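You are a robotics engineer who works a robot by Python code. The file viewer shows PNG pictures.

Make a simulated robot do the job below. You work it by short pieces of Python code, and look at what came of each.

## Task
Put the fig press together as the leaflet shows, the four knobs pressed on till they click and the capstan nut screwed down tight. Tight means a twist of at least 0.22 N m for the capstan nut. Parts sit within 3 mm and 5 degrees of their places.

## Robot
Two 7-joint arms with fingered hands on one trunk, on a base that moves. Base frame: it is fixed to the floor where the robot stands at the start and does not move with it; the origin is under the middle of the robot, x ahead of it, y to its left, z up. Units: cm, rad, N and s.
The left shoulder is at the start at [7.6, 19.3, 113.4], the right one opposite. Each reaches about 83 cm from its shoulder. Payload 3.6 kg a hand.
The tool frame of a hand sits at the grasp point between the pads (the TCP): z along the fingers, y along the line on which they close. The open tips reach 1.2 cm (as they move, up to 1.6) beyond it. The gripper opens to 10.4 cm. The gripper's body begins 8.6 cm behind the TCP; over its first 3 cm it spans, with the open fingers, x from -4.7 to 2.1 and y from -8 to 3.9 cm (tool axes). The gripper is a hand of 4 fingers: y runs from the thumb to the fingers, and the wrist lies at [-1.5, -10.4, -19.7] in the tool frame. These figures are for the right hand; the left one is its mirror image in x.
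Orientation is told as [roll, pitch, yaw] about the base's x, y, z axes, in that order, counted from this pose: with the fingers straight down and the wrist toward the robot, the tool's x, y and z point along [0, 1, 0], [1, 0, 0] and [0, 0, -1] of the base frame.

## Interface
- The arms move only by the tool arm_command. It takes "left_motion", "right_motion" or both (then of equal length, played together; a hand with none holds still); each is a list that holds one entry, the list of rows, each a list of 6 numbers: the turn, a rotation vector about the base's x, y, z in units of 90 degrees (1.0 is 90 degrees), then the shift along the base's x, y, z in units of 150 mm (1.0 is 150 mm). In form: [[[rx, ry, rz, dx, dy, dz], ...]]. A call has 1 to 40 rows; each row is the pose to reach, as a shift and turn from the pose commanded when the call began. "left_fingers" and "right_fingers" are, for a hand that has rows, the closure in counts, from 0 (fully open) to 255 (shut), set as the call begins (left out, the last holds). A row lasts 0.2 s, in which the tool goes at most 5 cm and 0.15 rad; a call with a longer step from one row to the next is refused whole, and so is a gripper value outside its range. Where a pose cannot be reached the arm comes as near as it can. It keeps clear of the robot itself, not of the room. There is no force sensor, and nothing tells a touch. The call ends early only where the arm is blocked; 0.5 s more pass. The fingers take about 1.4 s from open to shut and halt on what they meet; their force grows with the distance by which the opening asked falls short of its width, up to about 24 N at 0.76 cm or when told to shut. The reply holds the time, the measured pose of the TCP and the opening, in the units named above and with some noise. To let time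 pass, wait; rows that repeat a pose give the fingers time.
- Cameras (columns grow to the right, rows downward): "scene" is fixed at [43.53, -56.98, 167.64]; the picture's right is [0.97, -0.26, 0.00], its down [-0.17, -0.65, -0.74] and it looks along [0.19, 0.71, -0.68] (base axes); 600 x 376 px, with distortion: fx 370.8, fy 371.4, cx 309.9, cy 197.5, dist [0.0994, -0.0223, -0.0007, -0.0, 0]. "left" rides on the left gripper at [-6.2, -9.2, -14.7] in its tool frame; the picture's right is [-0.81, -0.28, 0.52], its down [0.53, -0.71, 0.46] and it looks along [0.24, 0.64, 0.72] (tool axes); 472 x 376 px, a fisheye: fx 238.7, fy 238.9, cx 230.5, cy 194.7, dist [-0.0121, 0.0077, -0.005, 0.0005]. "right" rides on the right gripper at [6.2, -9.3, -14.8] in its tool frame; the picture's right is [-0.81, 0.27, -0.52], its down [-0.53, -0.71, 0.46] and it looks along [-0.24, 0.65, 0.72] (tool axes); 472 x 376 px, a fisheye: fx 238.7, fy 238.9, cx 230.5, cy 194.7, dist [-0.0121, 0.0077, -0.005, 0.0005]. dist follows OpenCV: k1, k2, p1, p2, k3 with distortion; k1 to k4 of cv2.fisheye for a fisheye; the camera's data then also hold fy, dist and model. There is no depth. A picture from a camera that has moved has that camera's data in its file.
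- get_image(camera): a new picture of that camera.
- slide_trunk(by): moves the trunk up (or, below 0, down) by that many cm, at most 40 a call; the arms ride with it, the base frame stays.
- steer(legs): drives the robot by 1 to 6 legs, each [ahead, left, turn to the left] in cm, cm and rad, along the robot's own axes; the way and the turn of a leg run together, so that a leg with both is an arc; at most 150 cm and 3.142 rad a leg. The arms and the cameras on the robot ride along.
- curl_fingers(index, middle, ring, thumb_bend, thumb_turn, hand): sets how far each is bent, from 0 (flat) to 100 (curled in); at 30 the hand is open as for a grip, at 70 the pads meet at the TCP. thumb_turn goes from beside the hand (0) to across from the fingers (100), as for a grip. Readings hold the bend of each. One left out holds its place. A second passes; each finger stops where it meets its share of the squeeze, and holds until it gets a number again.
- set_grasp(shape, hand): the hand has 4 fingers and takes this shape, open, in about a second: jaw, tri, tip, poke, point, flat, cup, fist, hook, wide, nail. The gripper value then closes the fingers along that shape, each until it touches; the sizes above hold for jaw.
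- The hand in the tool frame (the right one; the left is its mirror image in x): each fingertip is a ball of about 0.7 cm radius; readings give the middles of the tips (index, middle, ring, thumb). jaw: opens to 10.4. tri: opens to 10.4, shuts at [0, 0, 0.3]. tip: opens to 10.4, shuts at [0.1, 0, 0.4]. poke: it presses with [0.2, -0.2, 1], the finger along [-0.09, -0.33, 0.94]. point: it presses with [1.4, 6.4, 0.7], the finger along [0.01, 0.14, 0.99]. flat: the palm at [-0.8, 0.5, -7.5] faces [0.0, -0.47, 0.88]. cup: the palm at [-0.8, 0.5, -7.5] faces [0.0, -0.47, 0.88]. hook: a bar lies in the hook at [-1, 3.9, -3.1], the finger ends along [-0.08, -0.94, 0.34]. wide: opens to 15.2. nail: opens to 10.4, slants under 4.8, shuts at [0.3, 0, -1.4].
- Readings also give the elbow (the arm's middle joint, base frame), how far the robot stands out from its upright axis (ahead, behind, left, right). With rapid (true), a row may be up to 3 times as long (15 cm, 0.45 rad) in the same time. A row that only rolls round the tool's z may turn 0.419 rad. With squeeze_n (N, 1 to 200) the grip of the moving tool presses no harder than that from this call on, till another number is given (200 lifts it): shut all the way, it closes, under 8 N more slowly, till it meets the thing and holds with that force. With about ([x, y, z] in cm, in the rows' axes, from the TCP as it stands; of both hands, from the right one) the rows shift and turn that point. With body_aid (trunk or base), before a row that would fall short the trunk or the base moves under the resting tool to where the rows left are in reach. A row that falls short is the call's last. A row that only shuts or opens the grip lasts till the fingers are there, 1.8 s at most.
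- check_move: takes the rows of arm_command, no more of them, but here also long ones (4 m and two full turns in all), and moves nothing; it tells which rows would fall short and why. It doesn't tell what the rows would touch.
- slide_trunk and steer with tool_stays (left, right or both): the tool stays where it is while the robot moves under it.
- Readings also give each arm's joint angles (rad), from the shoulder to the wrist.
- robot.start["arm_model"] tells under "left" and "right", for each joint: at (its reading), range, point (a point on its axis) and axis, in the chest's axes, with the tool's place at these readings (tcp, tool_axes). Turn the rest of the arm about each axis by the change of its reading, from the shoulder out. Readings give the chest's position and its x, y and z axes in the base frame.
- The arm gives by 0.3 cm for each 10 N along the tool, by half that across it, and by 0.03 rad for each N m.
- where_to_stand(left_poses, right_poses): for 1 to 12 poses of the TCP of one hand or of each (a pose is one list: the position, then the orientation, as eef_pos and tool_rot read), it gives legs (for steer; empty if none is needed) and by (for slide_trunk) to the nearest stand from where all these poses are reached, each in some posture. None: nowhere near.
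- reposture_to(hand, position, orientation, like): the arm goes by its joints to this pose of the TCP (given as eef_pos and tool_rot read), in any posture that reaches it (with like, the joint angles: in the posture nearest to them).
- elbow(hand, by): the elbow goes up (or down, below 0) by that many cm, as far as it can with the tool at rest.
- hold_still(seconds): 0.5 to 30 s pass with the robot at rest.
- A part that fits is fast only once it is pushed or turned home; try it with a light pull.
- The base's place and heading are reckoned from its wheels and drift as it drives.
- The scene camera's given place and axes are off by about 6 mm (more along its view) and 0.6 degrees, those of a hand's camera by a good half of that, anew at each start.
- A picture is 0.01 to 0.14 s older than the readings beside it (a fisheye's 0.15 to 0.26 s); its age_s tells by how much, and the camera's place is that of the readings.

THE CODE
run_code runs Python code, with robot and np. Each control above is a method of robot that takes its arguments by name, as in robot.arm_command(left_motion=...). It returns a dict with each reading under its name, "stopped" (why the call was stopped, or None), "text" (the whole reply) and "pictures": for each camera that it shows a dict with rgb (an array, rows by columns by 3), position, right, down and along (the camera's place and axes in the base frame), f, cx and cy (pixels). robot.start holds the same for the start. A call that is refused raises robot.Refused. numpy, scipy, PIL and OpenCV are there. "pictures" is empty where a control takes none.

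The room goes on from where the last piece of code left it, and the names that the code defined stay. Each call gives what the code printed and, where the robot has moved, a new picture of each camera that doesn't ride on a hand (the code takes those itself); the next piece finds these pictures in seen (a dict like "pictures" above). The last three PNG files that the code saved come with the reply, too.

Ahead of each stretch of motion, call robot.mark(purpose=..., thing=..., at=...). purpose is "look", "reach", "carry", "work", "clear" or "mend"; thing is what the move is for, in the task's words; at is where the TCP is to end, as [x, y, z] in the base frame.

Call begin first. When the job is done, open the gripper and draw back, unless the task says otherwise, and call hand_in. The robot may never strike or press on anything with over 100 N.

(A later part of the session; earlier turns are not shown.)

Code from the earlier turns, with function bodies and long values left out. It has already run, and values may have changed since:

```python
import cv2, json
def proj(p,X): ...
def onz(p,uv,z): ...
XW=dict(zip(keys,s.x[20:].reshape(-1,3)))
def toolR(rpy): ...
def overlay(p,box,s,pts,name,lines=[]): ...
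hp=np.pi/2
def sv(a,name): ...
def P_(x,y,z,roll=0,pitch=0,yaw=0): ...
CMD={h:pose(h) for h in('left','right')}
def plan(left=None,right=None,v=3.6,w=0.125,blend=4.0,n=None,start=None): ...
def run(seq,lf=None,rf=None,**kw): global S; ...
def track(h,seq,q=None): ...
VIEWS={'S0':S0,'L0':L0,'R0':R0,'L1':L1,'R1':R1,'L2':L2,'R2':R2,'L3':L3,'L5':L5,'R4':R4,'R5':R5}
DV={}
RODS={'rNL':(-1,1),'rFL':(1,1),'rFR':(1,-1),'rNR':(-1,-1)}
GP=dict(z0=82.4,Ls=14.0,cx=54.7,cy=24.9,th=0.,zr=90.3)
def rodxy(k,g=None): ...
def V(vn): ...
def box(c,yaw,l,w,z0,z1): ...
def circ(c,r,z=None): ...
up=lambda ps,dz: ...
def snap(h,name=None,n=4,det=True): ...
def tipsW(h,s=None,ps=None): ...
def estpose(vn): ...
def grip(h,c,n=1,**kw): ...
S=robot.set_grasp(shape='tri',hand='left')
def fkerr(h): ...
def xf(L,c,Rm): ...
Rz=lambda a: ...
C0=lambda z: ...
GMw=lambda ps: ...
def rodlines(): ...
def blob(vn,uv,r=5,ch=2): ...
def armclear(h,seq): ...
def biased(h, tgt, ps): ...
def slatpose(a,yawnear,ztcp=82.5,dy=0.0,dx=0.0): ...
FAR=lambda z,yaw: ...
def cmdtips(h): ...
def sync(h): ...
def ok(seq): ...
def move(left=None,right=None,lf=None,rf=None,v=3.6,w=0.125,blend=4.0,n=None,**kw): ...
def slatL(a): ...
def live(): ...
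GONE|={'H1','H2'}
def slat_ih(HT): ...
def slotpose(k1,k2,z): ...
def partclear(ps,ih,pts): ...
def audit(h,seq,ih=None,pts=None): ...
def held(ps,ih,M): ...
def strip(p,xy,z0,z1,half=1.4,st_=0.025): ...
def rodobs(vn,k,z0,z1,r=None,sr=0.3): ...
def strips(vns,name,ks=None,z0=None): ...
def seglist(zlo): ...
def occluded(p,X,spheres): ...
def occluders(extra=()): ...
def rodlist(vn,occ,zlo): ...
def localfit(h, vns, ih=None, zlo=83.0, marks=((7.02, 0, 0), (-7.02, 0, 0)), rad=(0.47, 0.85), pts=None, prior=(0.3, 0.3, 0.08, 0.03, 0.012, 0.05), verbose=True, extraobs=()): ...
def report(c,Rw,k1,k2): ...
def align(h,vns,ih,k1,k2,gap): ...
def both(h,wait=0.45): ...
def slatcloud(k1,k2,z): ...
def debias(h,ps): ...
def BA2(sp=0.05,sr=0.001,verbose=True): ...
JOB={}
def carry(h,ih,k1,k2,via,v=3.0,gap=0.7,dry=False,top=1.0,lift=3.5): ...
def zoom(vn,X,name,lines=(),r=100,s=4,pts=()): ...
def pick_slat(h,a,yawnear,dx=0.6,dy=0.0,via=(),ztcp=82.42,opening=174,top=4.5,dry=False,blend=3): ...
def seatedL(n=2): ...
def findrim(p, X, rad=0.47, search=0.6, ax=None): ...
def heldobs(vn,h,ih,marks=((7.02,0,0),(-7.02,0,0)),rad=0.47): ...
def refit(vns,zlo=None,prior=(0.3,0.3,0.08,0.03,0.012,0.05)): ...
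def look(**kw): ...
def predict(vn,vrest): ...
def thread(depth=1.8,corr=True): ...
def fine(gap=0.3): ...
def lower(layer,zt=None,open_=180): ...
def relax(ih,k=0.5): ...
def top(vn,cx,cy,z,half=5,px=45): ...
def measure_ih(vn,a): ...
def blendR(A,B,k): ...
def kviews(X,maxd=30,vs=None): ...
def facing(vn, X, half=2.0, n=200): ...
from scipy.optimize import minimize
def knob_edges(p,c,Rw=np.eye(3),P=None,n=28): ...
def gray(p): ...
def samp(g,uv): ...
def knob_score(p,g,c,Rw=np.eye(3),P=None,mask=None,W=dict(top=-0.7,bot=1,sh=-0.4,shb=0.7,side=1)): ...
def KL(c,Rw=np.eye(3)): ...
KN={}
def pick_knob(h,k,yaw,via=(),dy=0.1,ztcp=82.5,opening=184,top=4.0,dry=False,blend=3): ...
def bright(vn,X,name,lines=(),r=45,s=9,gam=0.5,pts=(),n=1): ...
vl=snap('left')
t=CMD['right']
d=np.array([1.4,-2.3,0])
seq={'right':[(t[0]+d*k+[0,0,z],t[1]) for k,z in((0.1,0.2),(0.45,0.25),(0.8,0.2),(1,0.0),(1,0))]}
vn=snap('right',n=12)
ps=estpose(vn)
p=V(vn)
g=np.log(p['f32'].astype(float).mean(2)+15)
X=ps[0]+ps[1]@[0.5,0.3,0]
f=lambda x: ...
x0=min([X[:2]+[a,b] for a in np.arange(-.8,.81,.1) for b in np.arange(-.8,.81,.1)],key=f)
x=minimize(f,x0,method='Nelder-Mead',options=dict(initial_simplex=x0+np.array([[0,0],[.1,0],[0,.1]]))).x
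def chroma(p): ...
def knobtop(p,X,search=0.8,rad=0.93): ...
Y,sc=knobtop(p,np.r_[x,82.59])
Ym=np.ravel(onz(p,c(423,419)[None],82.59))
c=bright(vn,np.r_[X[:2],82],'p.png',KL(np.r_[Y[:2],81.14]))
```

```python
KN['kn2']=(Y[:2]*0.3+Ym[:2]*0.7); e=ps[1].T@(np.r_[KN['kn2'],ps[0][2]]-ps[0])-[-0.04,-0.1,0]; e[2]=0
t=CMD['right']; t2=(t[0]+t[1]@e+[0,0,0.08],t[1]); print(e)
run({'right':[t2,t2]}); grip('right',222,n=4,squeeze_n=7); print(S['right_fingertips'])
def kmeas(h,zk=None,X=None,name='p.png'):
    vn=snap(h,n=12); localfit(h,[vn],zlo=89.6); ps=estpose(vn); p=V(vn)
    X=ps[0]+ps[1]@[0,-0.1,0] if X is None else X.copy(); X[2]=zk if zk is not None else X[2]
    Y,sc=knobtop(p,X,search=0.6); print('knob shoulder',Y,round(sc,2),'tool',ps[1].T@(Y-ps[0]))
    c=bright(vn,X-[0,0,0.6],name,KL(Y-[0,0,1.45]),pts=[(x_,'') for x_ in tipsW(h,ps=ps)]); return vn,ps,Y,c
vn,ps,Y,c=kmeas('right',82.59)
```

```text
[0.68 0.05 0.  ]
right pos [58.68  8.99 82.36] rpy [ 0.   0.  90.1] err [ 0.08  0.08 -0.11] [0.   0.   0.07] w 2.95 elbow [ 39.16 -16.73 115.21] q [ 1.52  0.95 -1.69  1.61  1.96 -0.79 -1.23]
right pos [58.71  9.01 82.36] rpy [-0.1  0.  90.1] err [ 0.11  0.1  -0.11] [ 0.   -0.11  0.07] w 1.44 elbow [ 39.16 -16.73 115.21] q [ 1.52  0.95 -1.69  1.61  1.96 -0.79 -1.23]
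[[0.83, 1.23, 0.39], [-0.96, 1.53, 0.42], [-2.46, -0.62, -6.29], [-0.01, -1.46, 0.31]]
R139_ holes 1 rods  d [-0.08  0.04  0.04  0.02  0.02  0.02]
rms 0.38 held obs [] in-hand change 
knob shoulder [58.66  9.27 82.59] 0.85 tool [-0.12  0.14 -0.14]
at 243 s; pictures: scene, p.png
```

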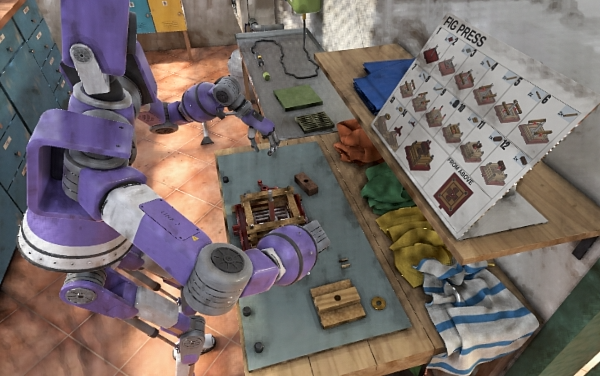

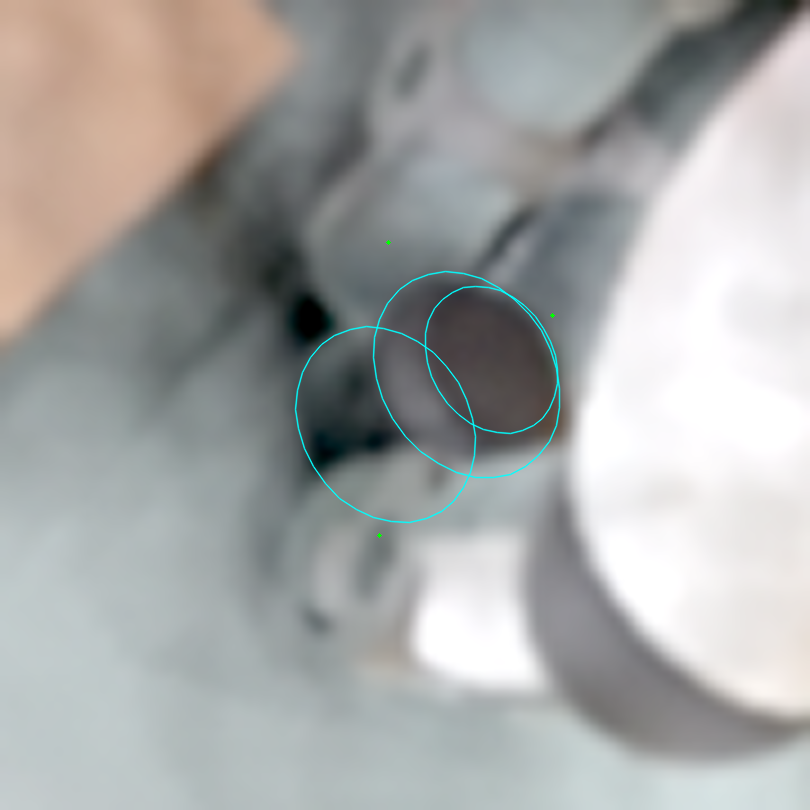

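```python
FLIP=np.diag([1.,-1,-1])
def knob_ih(ps,Y): return ps[1].T@(Y-[0,0,1.45]-ps[0])
def knob_target(h,b,rod,gap,Rm): 
    X=rodxy(rod).copy(); X[2]=GP['zr']+gap; return (X-Rm@b,Rm)
def carry_knob(h,b,rod,yaw,via,gap=1.0,dry=False,v=3.2):
    tg=debias(h,knob_target(h,b,rod,gap,toolR([0,0,yaw]))); p0=CMD[h]
    wp=[up(p0,3.0)]+[(np.array(x[:3],float),blendR(p0[1],tg[1],x[3])) for x in via]+[up(tg,0.6),up(tg,0.1)]
    seq=plan(**{h:wp},v=v,blend=3); seq[h]=[up(p0,0.7)]+seq[h]+[tg,tg]; audit(h,seq); print('q4',[round(float(a[0][3]),2) for a in track(h,seq[h])]); good=ok(seq); print(tg[0],good)
    if dry or not good: return
    robot.mark(purpose="carry",thing="knob",at=(tg[0]-[0,0,2]).tolist()); run(seq); JOB.update(h=h,b=b,rod=rod); print(S[h+'_fingertips']); klook()
def klook():
    h=JOB['h']; o='left' if h=='right' else 'right'; vns=[snap(h,n=12),snap(o,n=12)]; localfit(h,vns,zlo=89.6); ps=estpose(vns[0]); JOB['vns']=vns
    c=ps[0]+ps[1]@JOB['b']; X=rodxy(JOB['rod']).copy(); X[2]=GP['zr']; print('predicted knob bottom - rod tip',c-X)
    L=KL(c)+[circ(X,0.39),circ(np.r_[X[:2],89.3],0.47)]
    JOB['cv']=[bright(vns[0],c,'p.png',L,r=45,s=9,gam=0.7),bright(vns[1],c,'o.png',L,r=27,s=15,gam=0.8)]
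b=knob_ih(ps,Y-[0,0.03,0]); print(b)
carry_knob('right',b,'rFR',hp,[(59,10.5,92.5,1)])
```

```text
[-0.12  0.11  1.31]
right hand [4.6, 4.7, 4.6, 4.3, 4.3, 3.1, 1.3, 1.4, 1.1, 1.1, 1.1]
q4 [1.63, 1.65, 1.69, 1.74, 1.78, 1.77, 1.74, 1.71, 1.7, 1.69, 1.69]
[61.76 17.8  92.56] True
right pos [61.82 17.79 92.47] rpy [-0.1  0.  90.1] err [ 0.06 -0.01 -0.09] [ 0.   -0.11  0.07] w 1.5 elbow [ 44.26 -13.22 118.86] q [ 1.74  0.79 -1.66  1.69  1.89 -0.88 -0.87]
[[0.83, 1.23, 0.39], [-0.84, 1.41, 0.41], [-2.56, -0.5, -6.16], [-0.01, -1.46, 0.31]]
R140_ holes 1 rods  d [-0.14 -0.04  0.02 -0.02  0.06  0.01]
L141_ holes 2 rods  d [-0.   -0.02 -0.02 -0.01  0.02  0.02]
rms 0.44 held obs [] in-hand change 
predicted knob bottom - rod tip [ 0.05 -0.04  0.98]
at 245 s; pictures: scene, p.png, o.png
```

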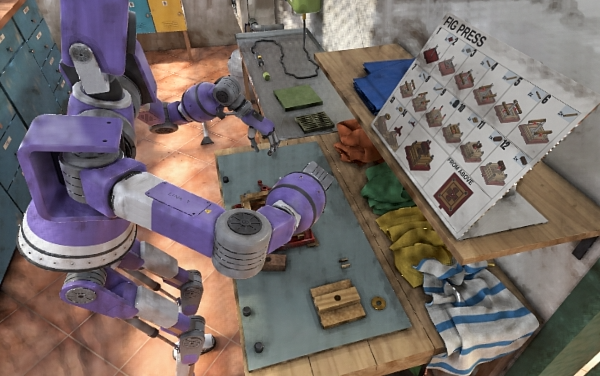

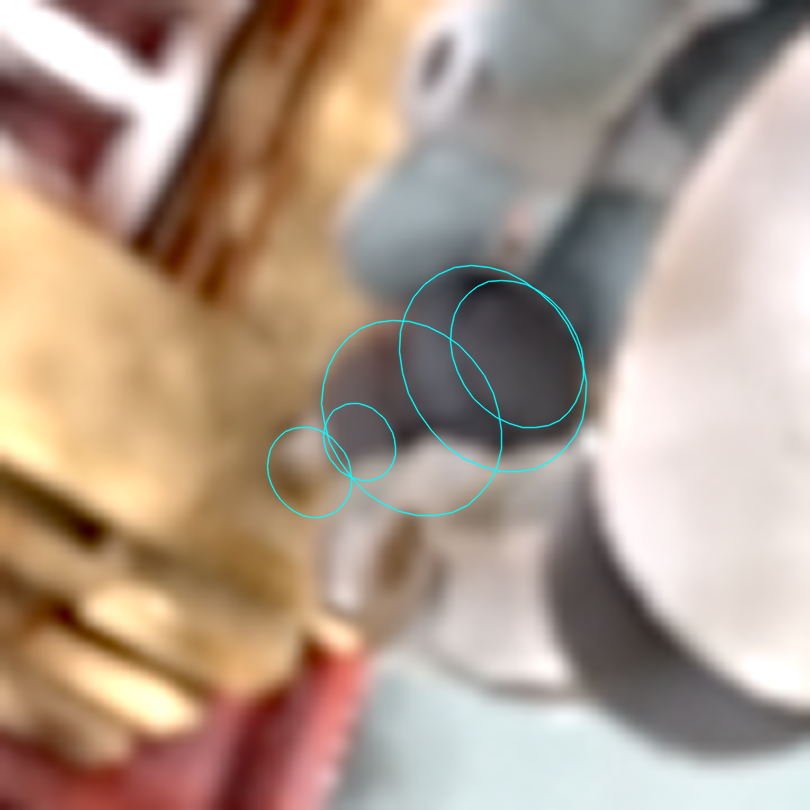

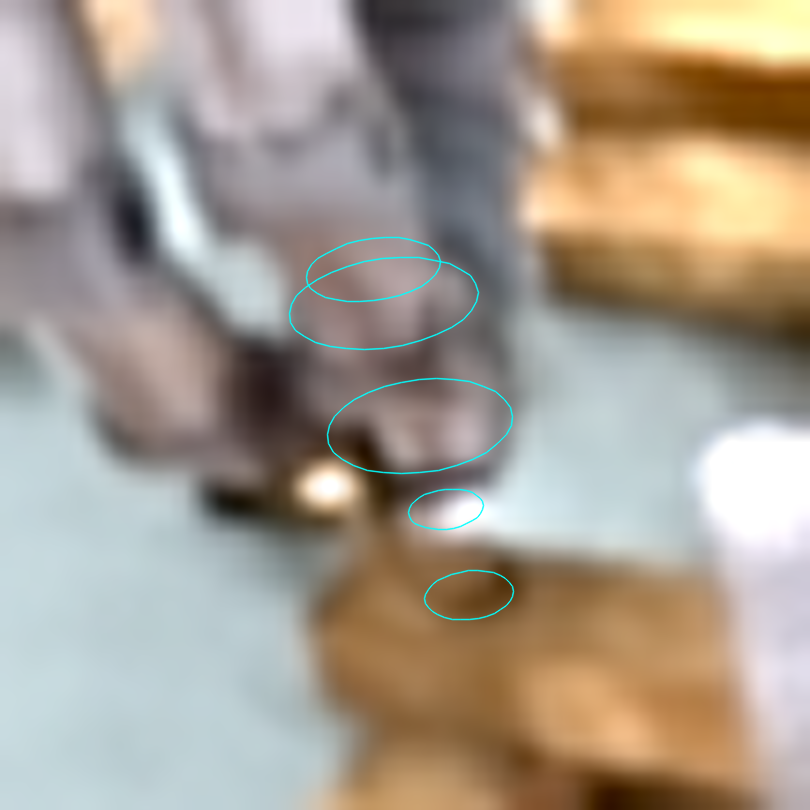

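```python
def rodrings(): return [circ(np.r_[rodxy(k)[:2],z],r) for k in RODS for z,r in((GP['zr'],0.3),(89.3,0.47))]+[circ(XW['post'],0.6)]
overlay(V(JOB['vns'][0]),(20,60,260,300),4.4,[],'p.png',rodrings()+seatedL(2)[:0]+[l for k in [('rNR','rFR'),('rFL','rNL')] for l in box(slotpose(*k,0)[0],0,17,2.2,89.3,89.3)[:1]])
```

```text
at 245 s; pictures: p.png
```

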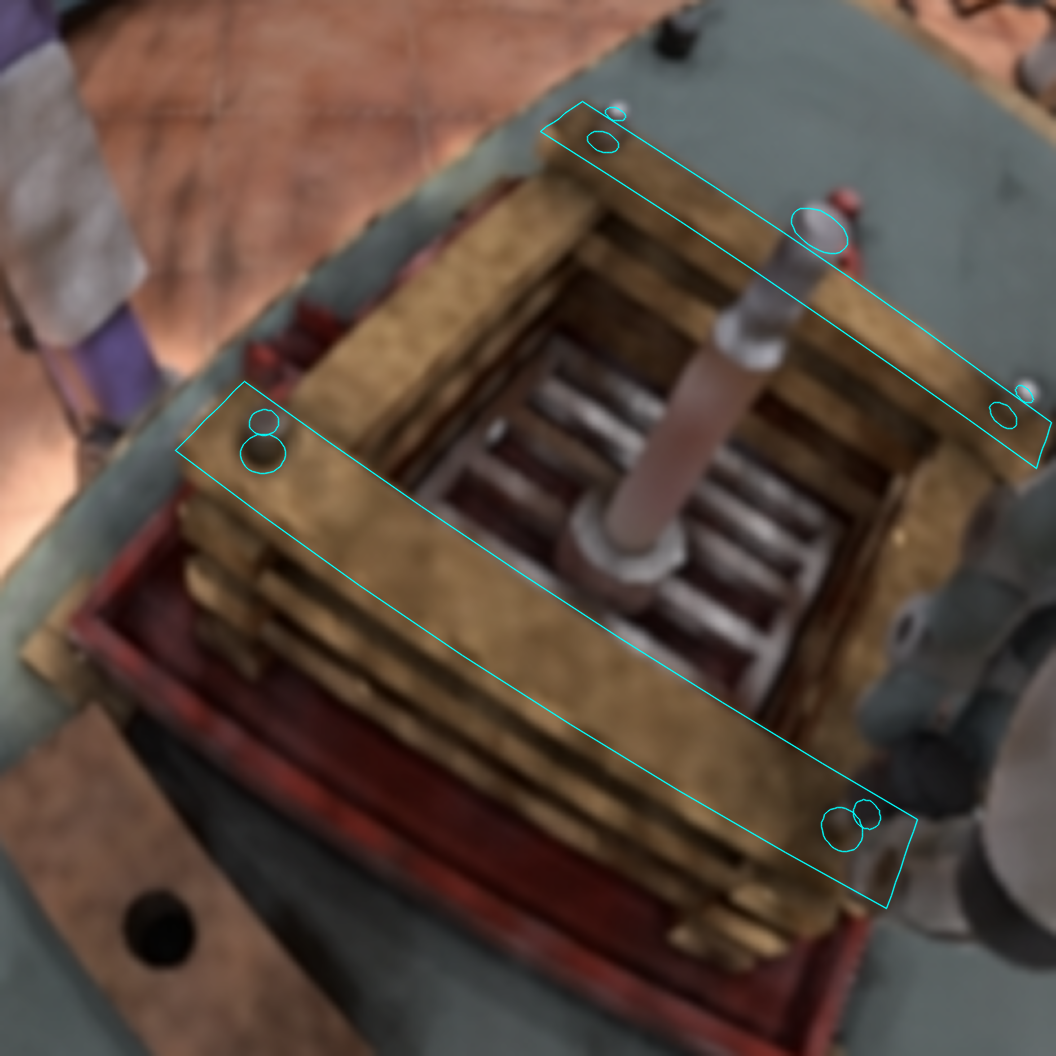

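```python
def kdown(depth=0.5,off=(0,0)):
    h=JOB['h']; ps=estpose(JOB['vns'][0]); c=ps[0]+ps[1]@JOB['b']; X=rodxy(JOB['rod']).copy(); X[2]=GP['zr']; e=X-c; e[:2]+=off; t=CMD[h]
    t0=(t[0]+[e[0],e[1],0],t[1]); g=-e[2]; JOB['z_tip']=t[0][2]-g
    seq={h:[up(t0,-g+0.45),up(t0,-g+0.15),up(t0,-g-0.15),up(t0,-g-depth),up(t0,-g-depth)]}
    assert ok(seq); run(seq); print(S[h+'_fingertips'],fkerr(h)); klook()
kdown(0.5)
```

```text
right pos [61.7  17.79 91.16] rpy [-0.1 -0.1 90.1] err [-0.01 -0.04  0.08] [ 0.11 -0.11  0.07] w 1.5 elbow [ 44.19 -13.17 118.12] q [ 1.71  0.78 -1.67  1.68  1.88 -0.86 -0.89]
[[0.83, 1.23, 0.39], [-0.91, 1.39, 0.25], [-2.46, -0.44, -6.31], [0.01, -1.32, 0.25]] [-0.01  0.01  0.06]
R142_ holes 1 rods  d [ 0.04  0.02 -0.01  0.01 -0.02 -0.  ]
L143_ holes 2 rods  d [ 0.01 -0.03 -0.01 -0.02  0.02  0.03]
rms 0.34 held obs [] in-hand change 
predicted knob bottom - rod tip [-0.13  0.07 -0.31]
at 247 s; pictures: scene, p.png, o.png
```

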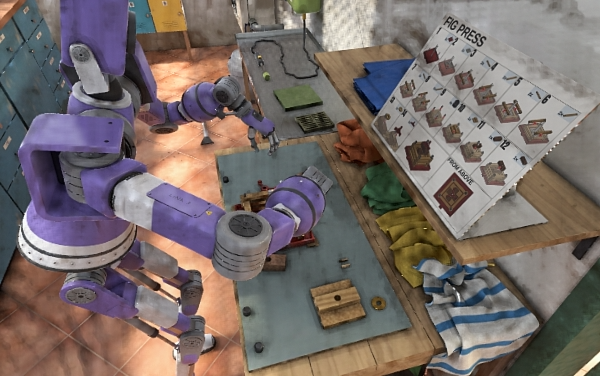

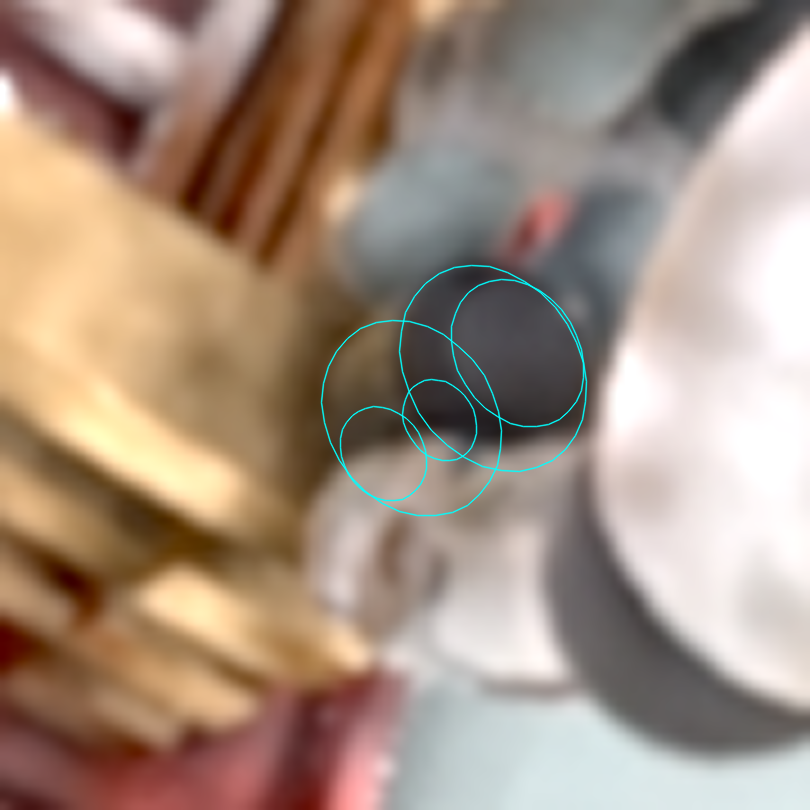

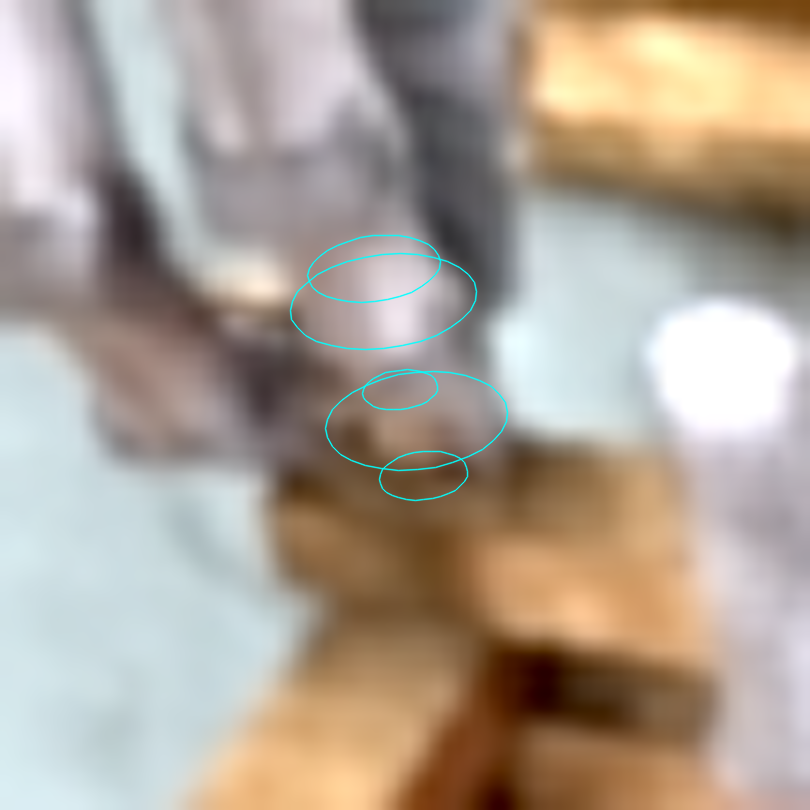

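```python
h='right'; t=CMD[h]; z0_=t[0][2]
robot.mark(purpose="work",thing="knob",at=(t[0]-[0,0,1.1]).tolist())
run({h:[t,t,t,up(t,-0.3),up(t,-0.6),up(t,-0.9),up(t,-1.1),up(t,-1.1)]},rf=235,squeeze_n=200); print(S[h+'_fingertips'],fkerr(h)); klook()
```

```text
right pos [61.79 18.04 90.42] rpy [-0.1 -0.2 90. ] err [0.08 0.21 0.44] [ 0.23 -0.11 -0.05] w 1.21 elbow [ 43.83 -12.86 117.65] q [ 1.69  0.78 -1.66  1.66  1.87 -0.85 -0.9 ]
[[0.87, 1.02, 0.36], [-0.89, 1.35, 0.31], [-2.56, -0.41, -6.59], [0.0, -1.3, 0.19]] [0.06 0.   0.47]
R144_ holes 1 rods  d [-0.13 -0.04  0.02 -0.02  0.05  0.01]
L145_ holes 2 rods  d [-0.01 -0.02 -0.01 -0.01  0.02  0.01]
rms 0.39 held obs [] in-hand change 
predicted knob bottom - rod tip [-0.    0.15 -1.17]
at 249 s; pictures: scene, p.png, o.png
```

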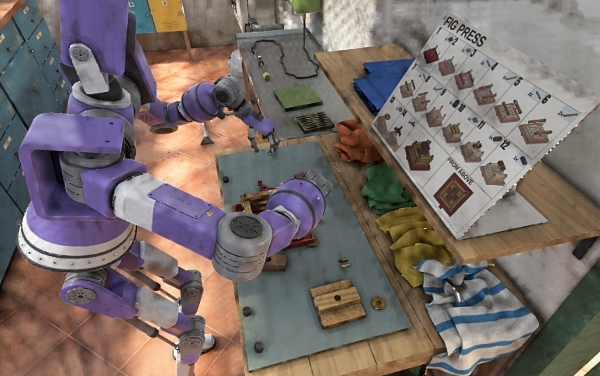

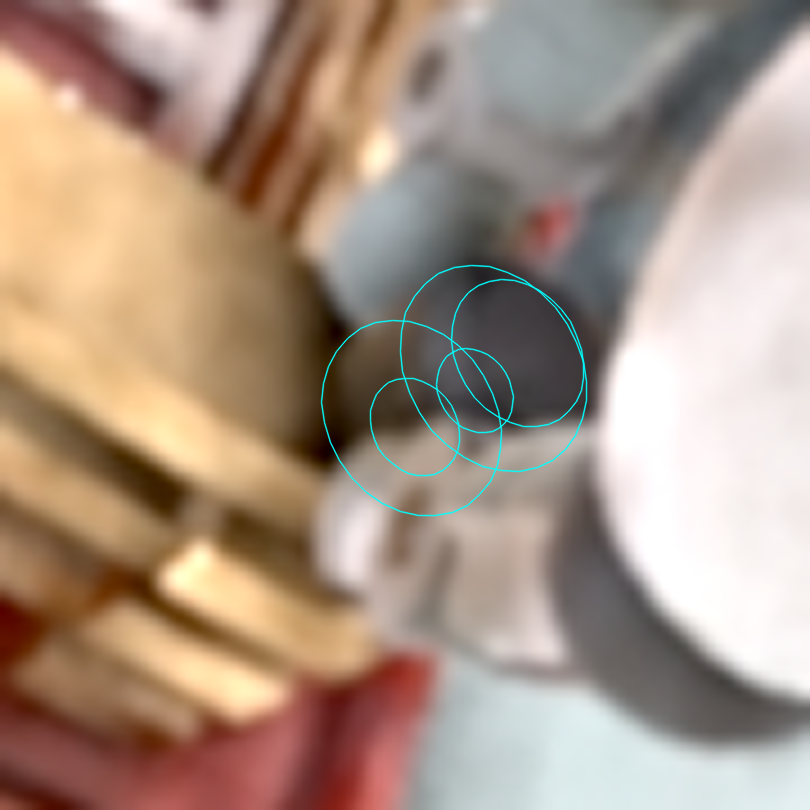

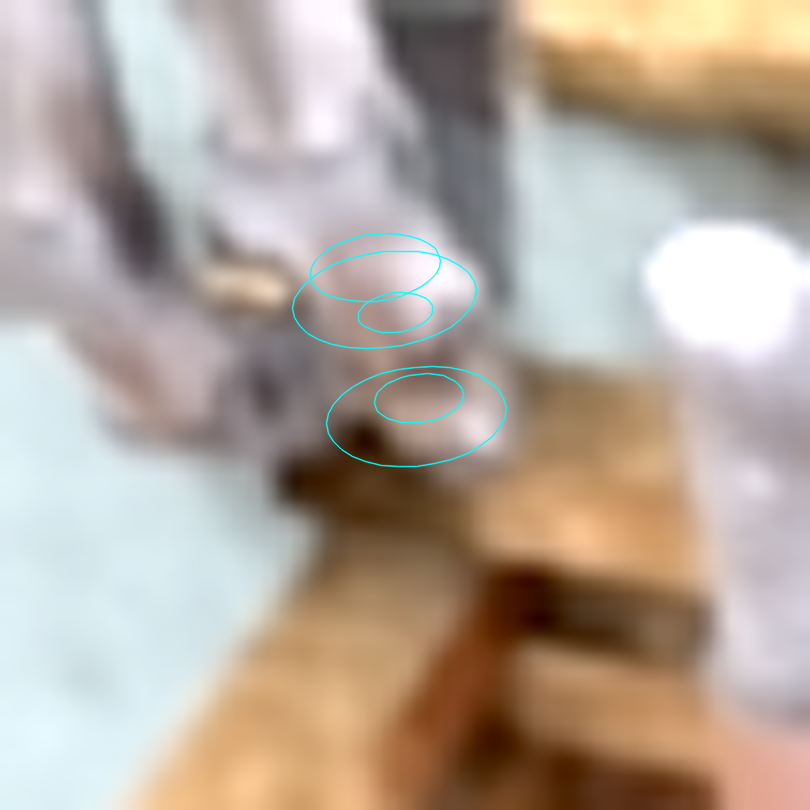

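```python
t=CMD[h]
robot.mark(purpose="work",thing="knob",at=(t[0]+[0,0,2.4]).tolist())
run({h:[up(t,0.4),up(t,0.45),up(t,0.45),up(t,0.7),up(t,1.0),up(t,1.4),up(t,1.9),up(t,2.5),up(t,2.5)]},squeeze_n=4); print(S[h+'_fingertips'],fkerr(h))
def kseat(rod,h,zb=89.3):
    o='left' if h=='right' else 'right'; vns=[snap(h,n=12),snap(o,n=12)]; localfit(h,vns,zlo=89.6); JOB['vns']=vns
    c=np.r_[rodxy(rod)[:2],zb]; L=KL(c)
    JOB['cv']=[bright(vns[0],c+[0,0,1],'p.png',L,r=45,s=9,gam=0.7),bright(vns[1],c+[0,0,1],'o.png',L,r=27,s=15,gam=0.8)]
kseat('rFR',h)
```

```text
right pos [61.78 17.94 92.52] rpy [-0.1  0.1 90.1] err [0.07 0.11 0.04] [-0.11 -0.06  0.07] w 0.81 elbow [ 44.05 -13.34 118.32] q [ 1.72  0.79 -1.64  1.7   1.87 -0.89 -0.86]
[[0.87, 1.02, 0.36], [-0.95, 1.1, 0.35], [-2.52, -0.7, -5.69], [-0.02, -1.15, 0.42]] [-0.01 -0.03  0.  ]
R146_ holes 1 rods  d [-0.11  0.05  0.02  0.03  0.05 -0.  ]
L147_ holes 2 rods  d [-0.   -0.03 -0.02 -0.02  0.02  0.03]
rms 0.46 held obs [] in-hand change
at 251 s; pictures: scene, p.png, o.png
```

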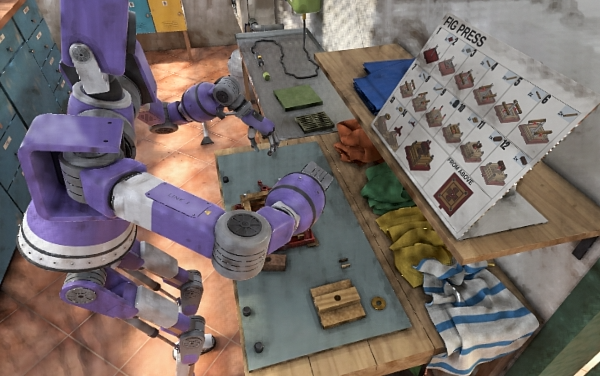

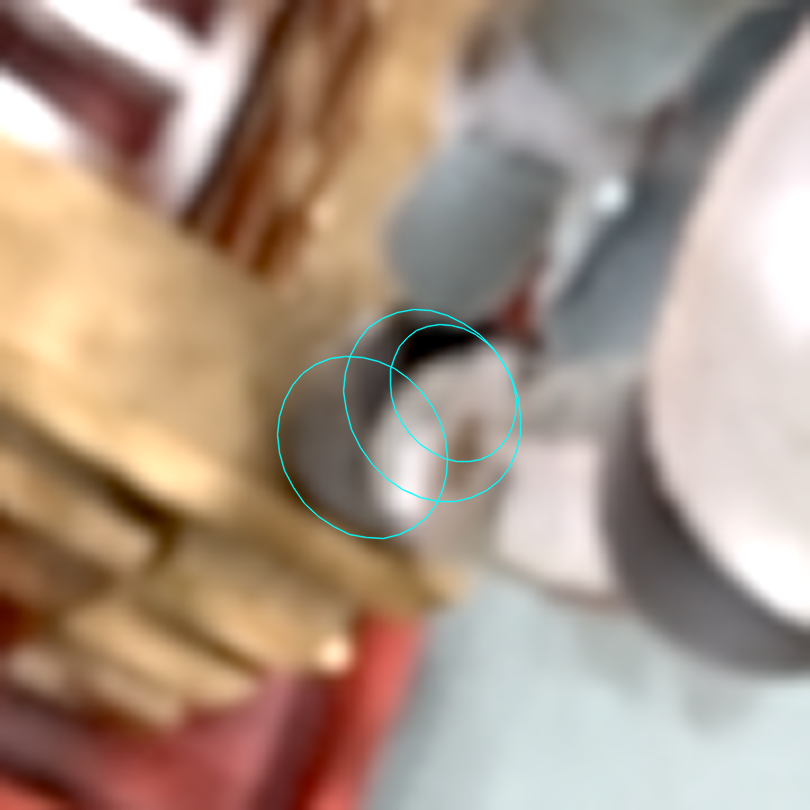

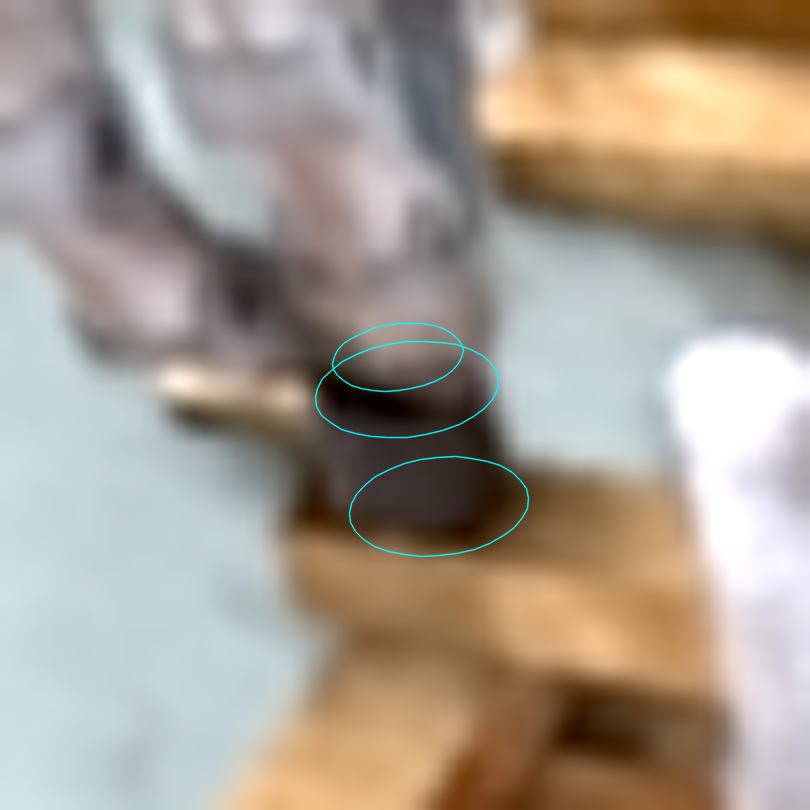

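```python
t=CMD[h]; print(t[0])
robot.mark(purpose="work",thing="knob",at=(t[0]-[0,0,1.0]).tolist())
run({h:[t,t,up(t,-0.4),up(t,-0.7),up(t,-1.0),up(t,-1.3),up(t,-1.3)]},rf=255,squeeze_n=200); print(S[h+'_fingertips'],fkerr(h))
kseat('rFR',h)
```

```text
[61.71 17.83 92.48]
right pos [61.5  17.71 92.18] rpy [-0.1  0.1 90. ] err [-0.21 -0.12  1.  ] [-0.11 -0.06 -0.05] w 0.0 elbow [ 44.1  -13.04 118.63] q [ 1.74  0.79 -1.67  1.69  1.89 -0.87 -0.87]
[[0.8, 0.26, 0.44], [-0.86, 0.07, 0.22], [-2.53, -0.54, -6.59], [0.04, -0.05, 0.08]] [-0.18  0.08  1.15]
R148_ holes 1 rods  d [-0.01  0.04  0.01  0.02  0.01 -0.  ]
L149_ holes 2 rods  d [-0.09  0.08 -0.02  0.04  0.05  0.05]
rms 0.46 held obs [] in-hand change
at 253 s; pictures: scene, p.png, o.png
```

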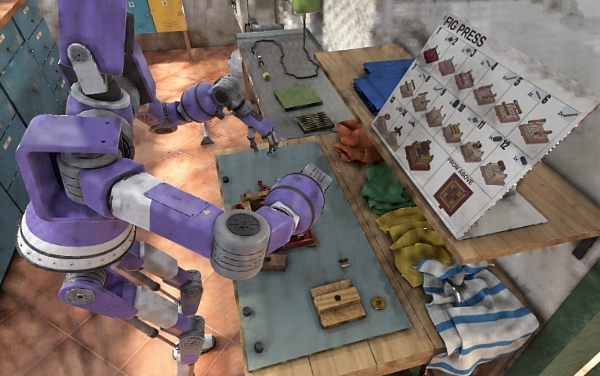

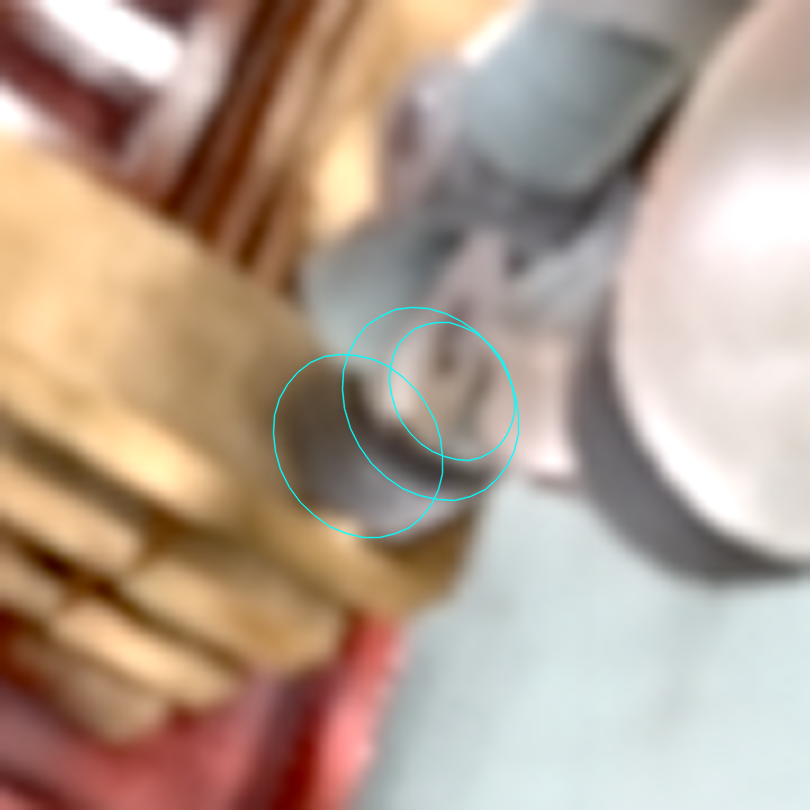

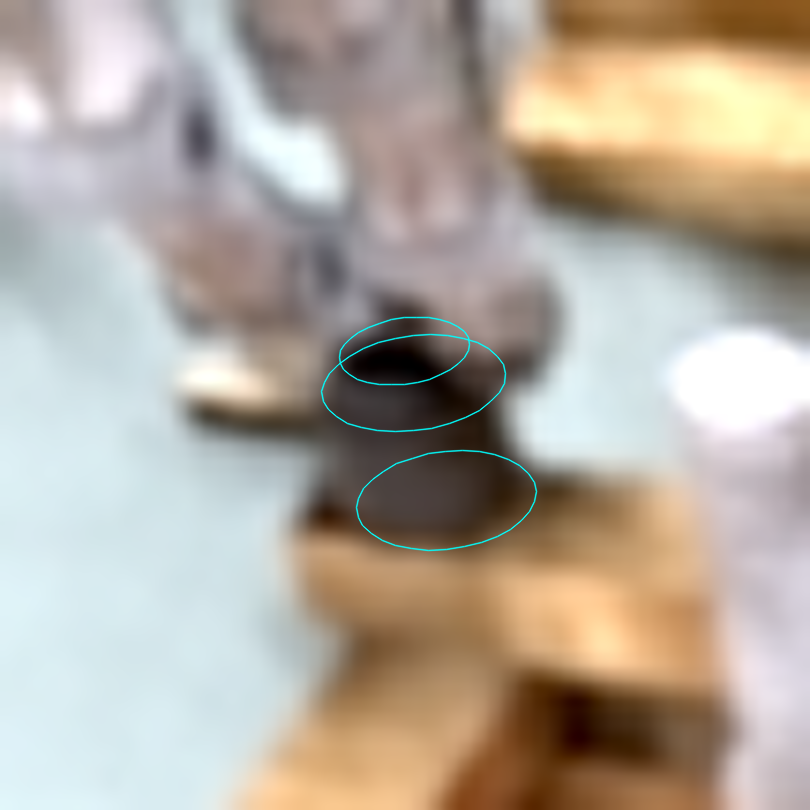

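```python
def win(vn,x0,y0,w,s=18,gain=2.2):
    a=VIEWS[vn]['f32'][y0:y0+w,x0:x0+w].astype(np.float32); return np.clip(cv2.resize(a,None,fx=s,fy=s,interpolation=cv2.INTER_CUBIC)*gain,0,255)
c=proj(V('L147_'),np.r_[rodxy('rFR')[:2],89.8])[0].astype(int); print(c)
ims=[win(v,c[0]-15,c[1]-15,30,gain=2.0) for v in('L147_','L149_')]
for a in ims:
    for y in range(0,540,54): a[y,::4]=(0,255,255)
sv(np.hstack(ims),'o.png')
for v in('L147_','L149_'): print(v,VIEWS[v]['f32'][c[1]-3:c[1]+9,c[0]-2:c[0]+1,0].mean(1).round())
A,B=[VIEWS[v]['f32'][170:330,150:330].mean(2).astype(np.float32) for v in('L147_','L149_')]; print(cv2.phaseCorrelate(A,B,cv2.createHanningWindow(A.shape[::-1],cv2.CV_32F)))
```

```text
[351  58]
L147_ [14. 21. 24. 25. 26. 27. 26. 26. 31. 48. 68. 73.]
L149_ [13. 18. 18. 21. 24. 26. 26. 26. 28. 43. 65. 74.]
((-0.20201294720015994, -0.09885067135380154), 0.8166912260320451)
at 253 s; pictures: o.png
```

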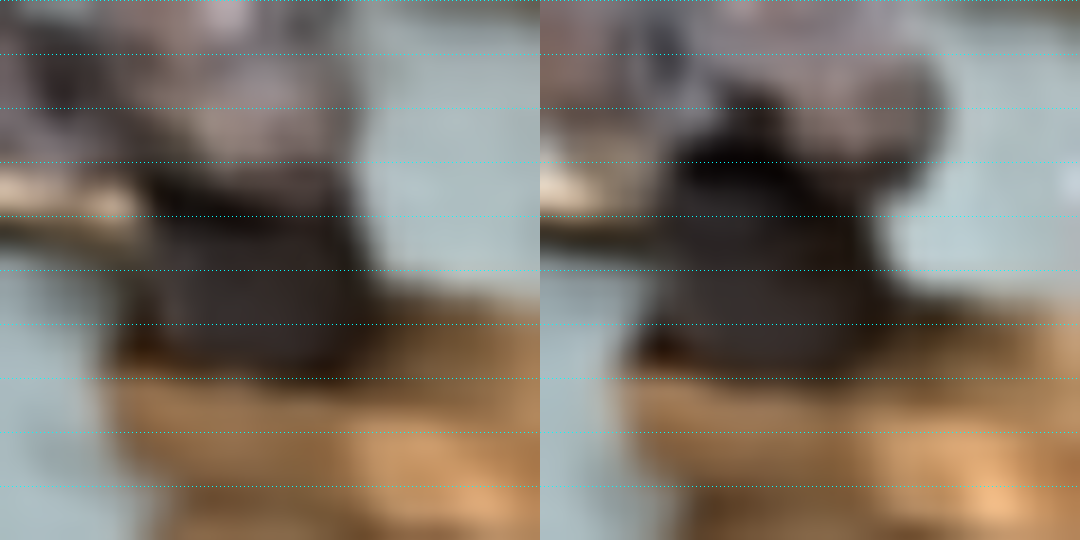

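```python
def reach_knob(h,k,yaw,via=(),ztcp=82.55,opening=180,top=4.0,dry=False,blend=3):
    Rm=toolR([0,0,yaw]); g=debias(h,(np.r_[KN[k],ztcp]+Rm@[0.04*(1 if h=='right' else -1),0.05,0],Rm))
    seq=plan(**{h:list(via)+[up(g,top),up(g,1.5)]},blend=blend); seq[h]+=[up(g,0.6),g,g]; audit(h,seq); good=ok(seq)
    if dry: print([np.round(s[0],1).tolist() for s in seq[h]]); return good
    if not good: raise RuntimeError('reach')
    robot.mark(purpose="reach",thing="knob",at=g[0].tolist())
    run(seq,**{h[0]+'f':opening},squeeze_n=7); print(' tips',S[h+'_fingertips']); JOB.update(h=h,kn=k)
    vn,ps,Y,c=kmeas(h,82.59,np.r_[KN[k],0]); JOB.update(ps=ps,Y=Y)
def close_knob(corr=True):
    h=JOB['h']; ps=JOB['ps']; e=ps[1].T@(np.r_[JOB['Y'][:2],ps[0][2]]-ps[0])-[-0.04*(1 if h=='right' else -1),0.0,0]; e[2]=0; t=CMD[h]; t2=(t[0]+t[1]@e,t[1]) if corr else t
    print(e); run({h:[t2]*5},**{h[0]+'f':222},squeeze_n=7); print(S[h+'_fingertips']); GONE.add(JOB['kn'])
    vn,ps,Y,c=kmeas(h,82.59); JOB['b']=knob_ih(ps,Y); print(JOB['b'])
t=CMD[h]; 
run({h:[up(t,1.2),up(t,2.6)]})
vk=snap('right',n=12); localfit('right',[vk],zlo=89.6); bright(vk,np.r_[rodxy('rFR')[:2],90],'o.png',KL(np.r_[rodxy('rFR')[:2],89.3]),gam=0.7)
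reach_knob('right','kn3',hp,via=[P_(55,10,92.5,0,0,hp)])
```

```text
right pos [61.64 17.98 93.75] rpy [-0.1  0.1 90.1] err [-0.07  0.15 -0.03] [-0.11 -0.06  0.07] w 0.0 elbow [ 44.14 -13.34 119.27] q [ 1.76  0.8  -1.65  1.71  1.89 -0.9  -0.85]
R150_ holes 1 rods  d [-0.01 -0.02  0.   -0.01  0.01  0.  ]
rms 0.09 held obs [] in-hand change 
right hand [2.2, 3.8, 6.3, 8.4, 8.7, 9.9, 12.0, 14.2, 16.7, 17.5, 17.4, 17.3, 17.3, 17.3]
right pos [42.33 -3.68 82.52] rpy [ 0.1  0.  90.1] err [-0.06 -0.01  0.08] [-0.    0.06  0.07] w 2.94 elbow [ 24.3  -24.16 120.9 ] q [ 1.38  1.51 -1.77  1.96  2.06 -0.71 -1.62]
 tips [[0.85, 2.11, 0.39], [-0.93, 2.28, 0.4], [-2.47, -0.77, -5.53], [-0.02, -2.31, 0.23]]
R151_ holes 0 rods  d [0. 0. 0. 0. 0. 0.]
rms 0.00 held obs [] in-hand change 
knob shoulder [42.09 -3.57 82.59] 0.8 tool [ 0.13 -0.12 -0.11]
at 257 s; pictures: scene, o.png, p.png
```

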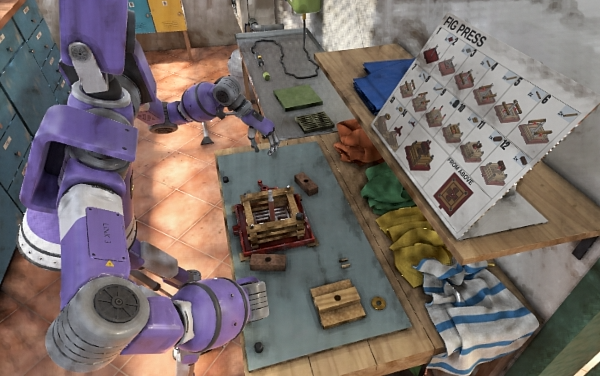

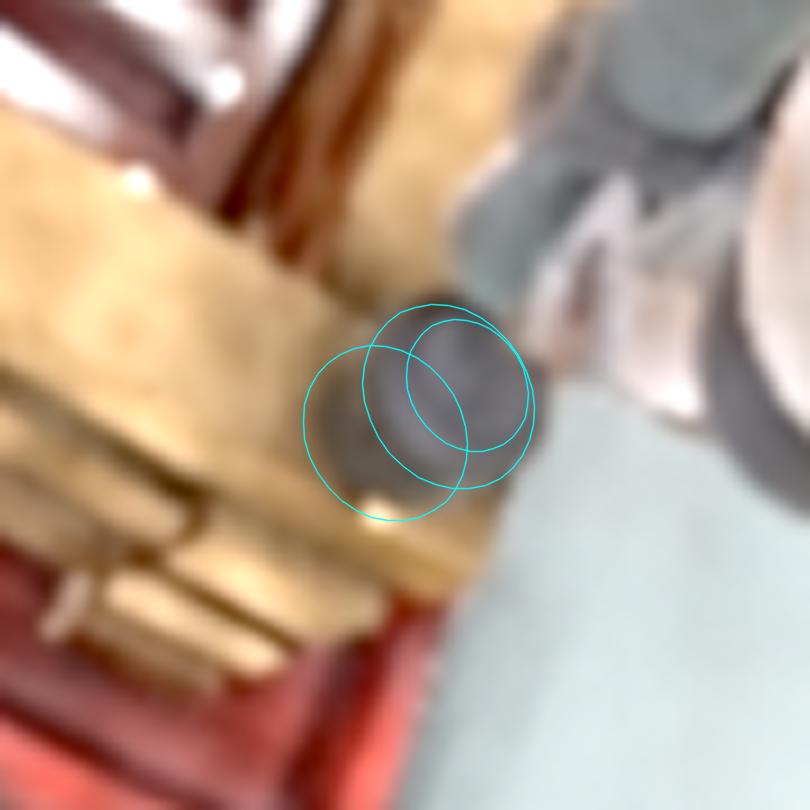

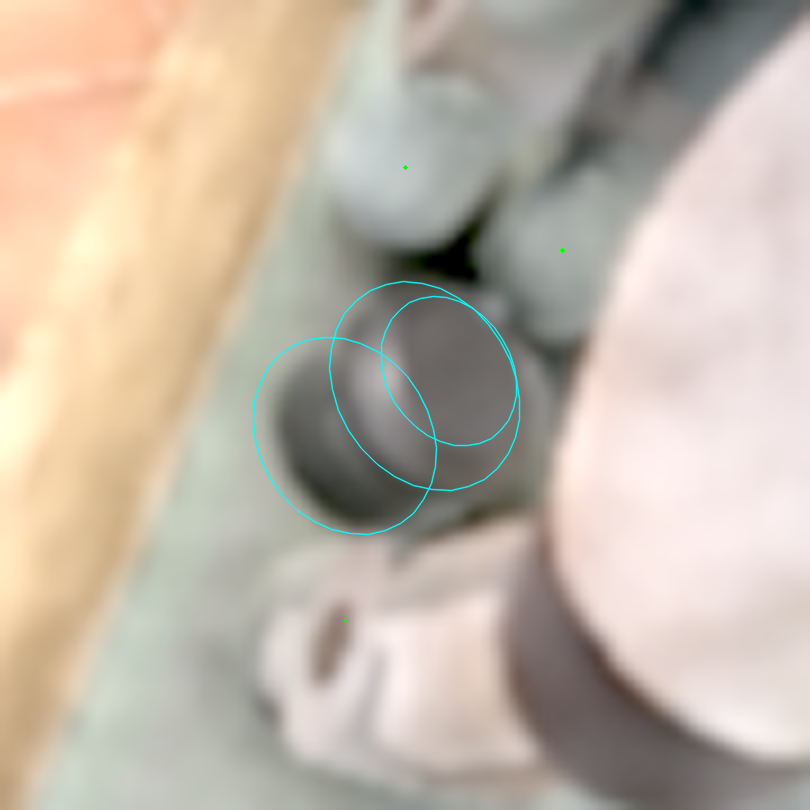

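```python
close_knob(corr=False)
vl=snap('left',n=16); localfit('left',[vl],zlo=89.6)
X=np.r_[rodxy('rFR')[:2],89.3]
bright(vl,X+[0,0,.5],'o.png',KL(X)+box(slotpose('rNR','rFR',0)[0],0,17,2.2,88.1,89.3),r=22,s=18,gam=0.9)
```

```text
[ 0.17 -0.12  0.  ]
right pos [42.29 -3.7  82.5 ] rpy [ 0.1  0.1 90.1] err [-0.1  -0.03  0.06] [-0.11  0.06  0.07] w 1.45 elbow [ 24.3  -24.16 120.9 ] q [ 1.38  1.51 -1.77  1.96  2.06 -0.7  -1.61]
[[0.86, 1.17, 0.37], [-0.94, 1.36, 0.35], [-2.54, -0.58, -6.22], [0.05, -1.62, 0.28]]
R152_ holes 0 rods  d [0. 0. 0. 0. 0. 0.]
rms 0.00 held obs [] in-hand change 
knob shoulder [41.93 -3.81 82.59] 0.28 tool [ 0.24 -0.34 -0.13]
[ 0.24 -0.34  1.32]
L153_ holes 2 rods  d [-0.03 -0.02 -0.02 -0.01  0.03  0.02]
rms 0.35 held obs [] in-hand change
at 260 s; pictures: scene, p.png, o.png
```

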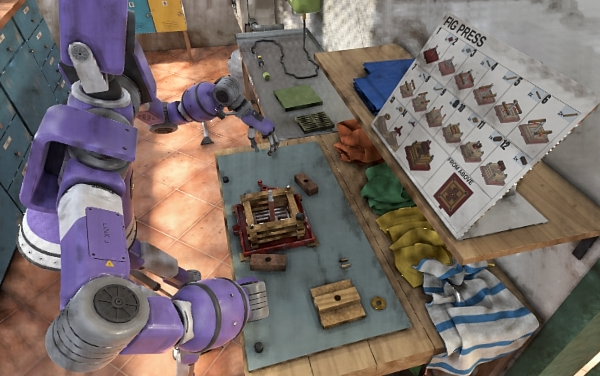

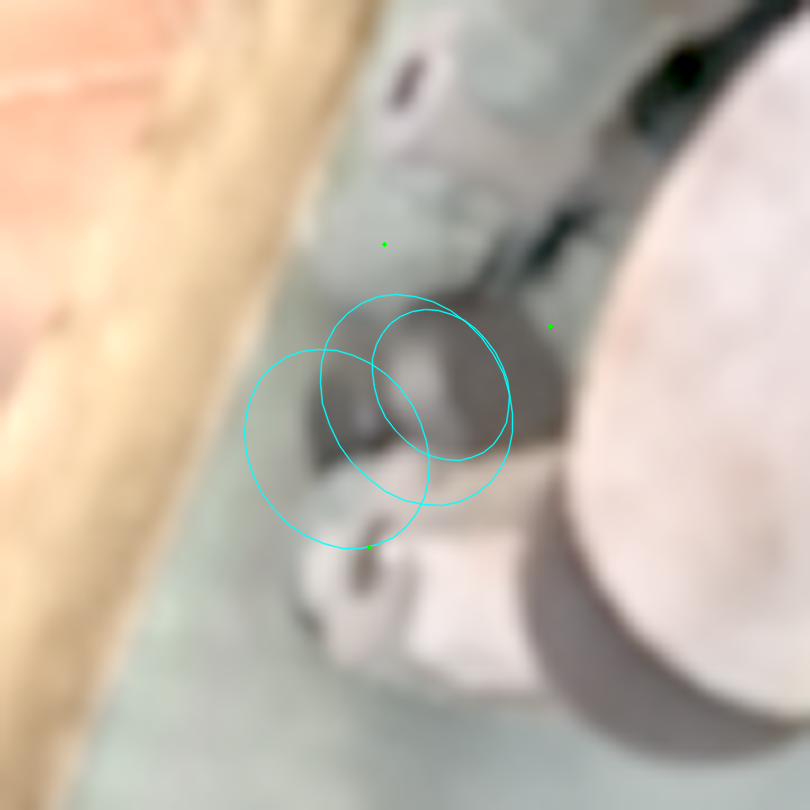

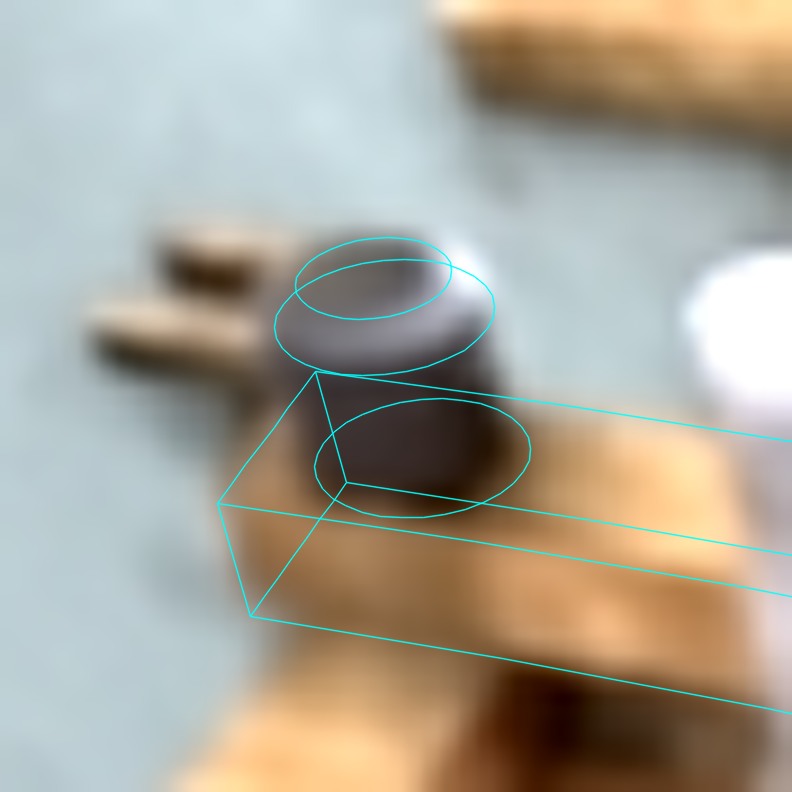

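```python
vn='R152_'; ps=estpose(vn); X=ps[0]+ps[1]@[0,-0.1,0]; X[2]=82.59; c=bright(vn,X-[0,0,0.6],'p.png')
Y=np.ravel(onz(V(vn),c(474,385)[None],82.59)); b=knob_ih(ps,Y); print(b)
carry_knob('right',b,'rNR',hp,[(44.5,7,92,1)])
```

```text
[-0.2   0.05  1.32]
right hand [17.3, 17.4, 16.5, 14.1, 11.8, 9.8, 7.8, 5.5, 3.4, 1.4, 1.4, 1.2, 1.1, 1.1]
q4 [1.98, 2.0, 2.06, 2.13, 2.2, 2.25, 2.29, 2.3, 2.3, 2.29, 2.28, 2.26, 2.26, 2.26]
[47.67 17.86 92.57] True
right pos [47.62 17.81 92.48] rpy [ 0.1  0.2 90. ] err [-0.05 -0.05 -0.09] [-0.17  0.06 -0.05] w 1.3 elbow [ 38.06 -18.71 118.31] q [ 1.66  1.04 -1.69  2.27  1.48 -0.79 -0.43]
[[0.86, 1.17, 0.37], [-0.94, 1.36, 0.35], [-2.45, -0.74, -5.65], [0.07, -1.77, 0.32]]
R154_ holes 1 rods  d [-0.    0.1   0.    0.05  0.    0.02]
L155_ holes 2 rods  d [-0.03 -0.02 -0.02 -0.01  0.03  0.01]
rms 0.33 held obs [] in-hand change 
predicted knob bottom - rod tip [-0.02 -0.1   0.82]
at 263 s; pictures: scene, p.png, o.png
```

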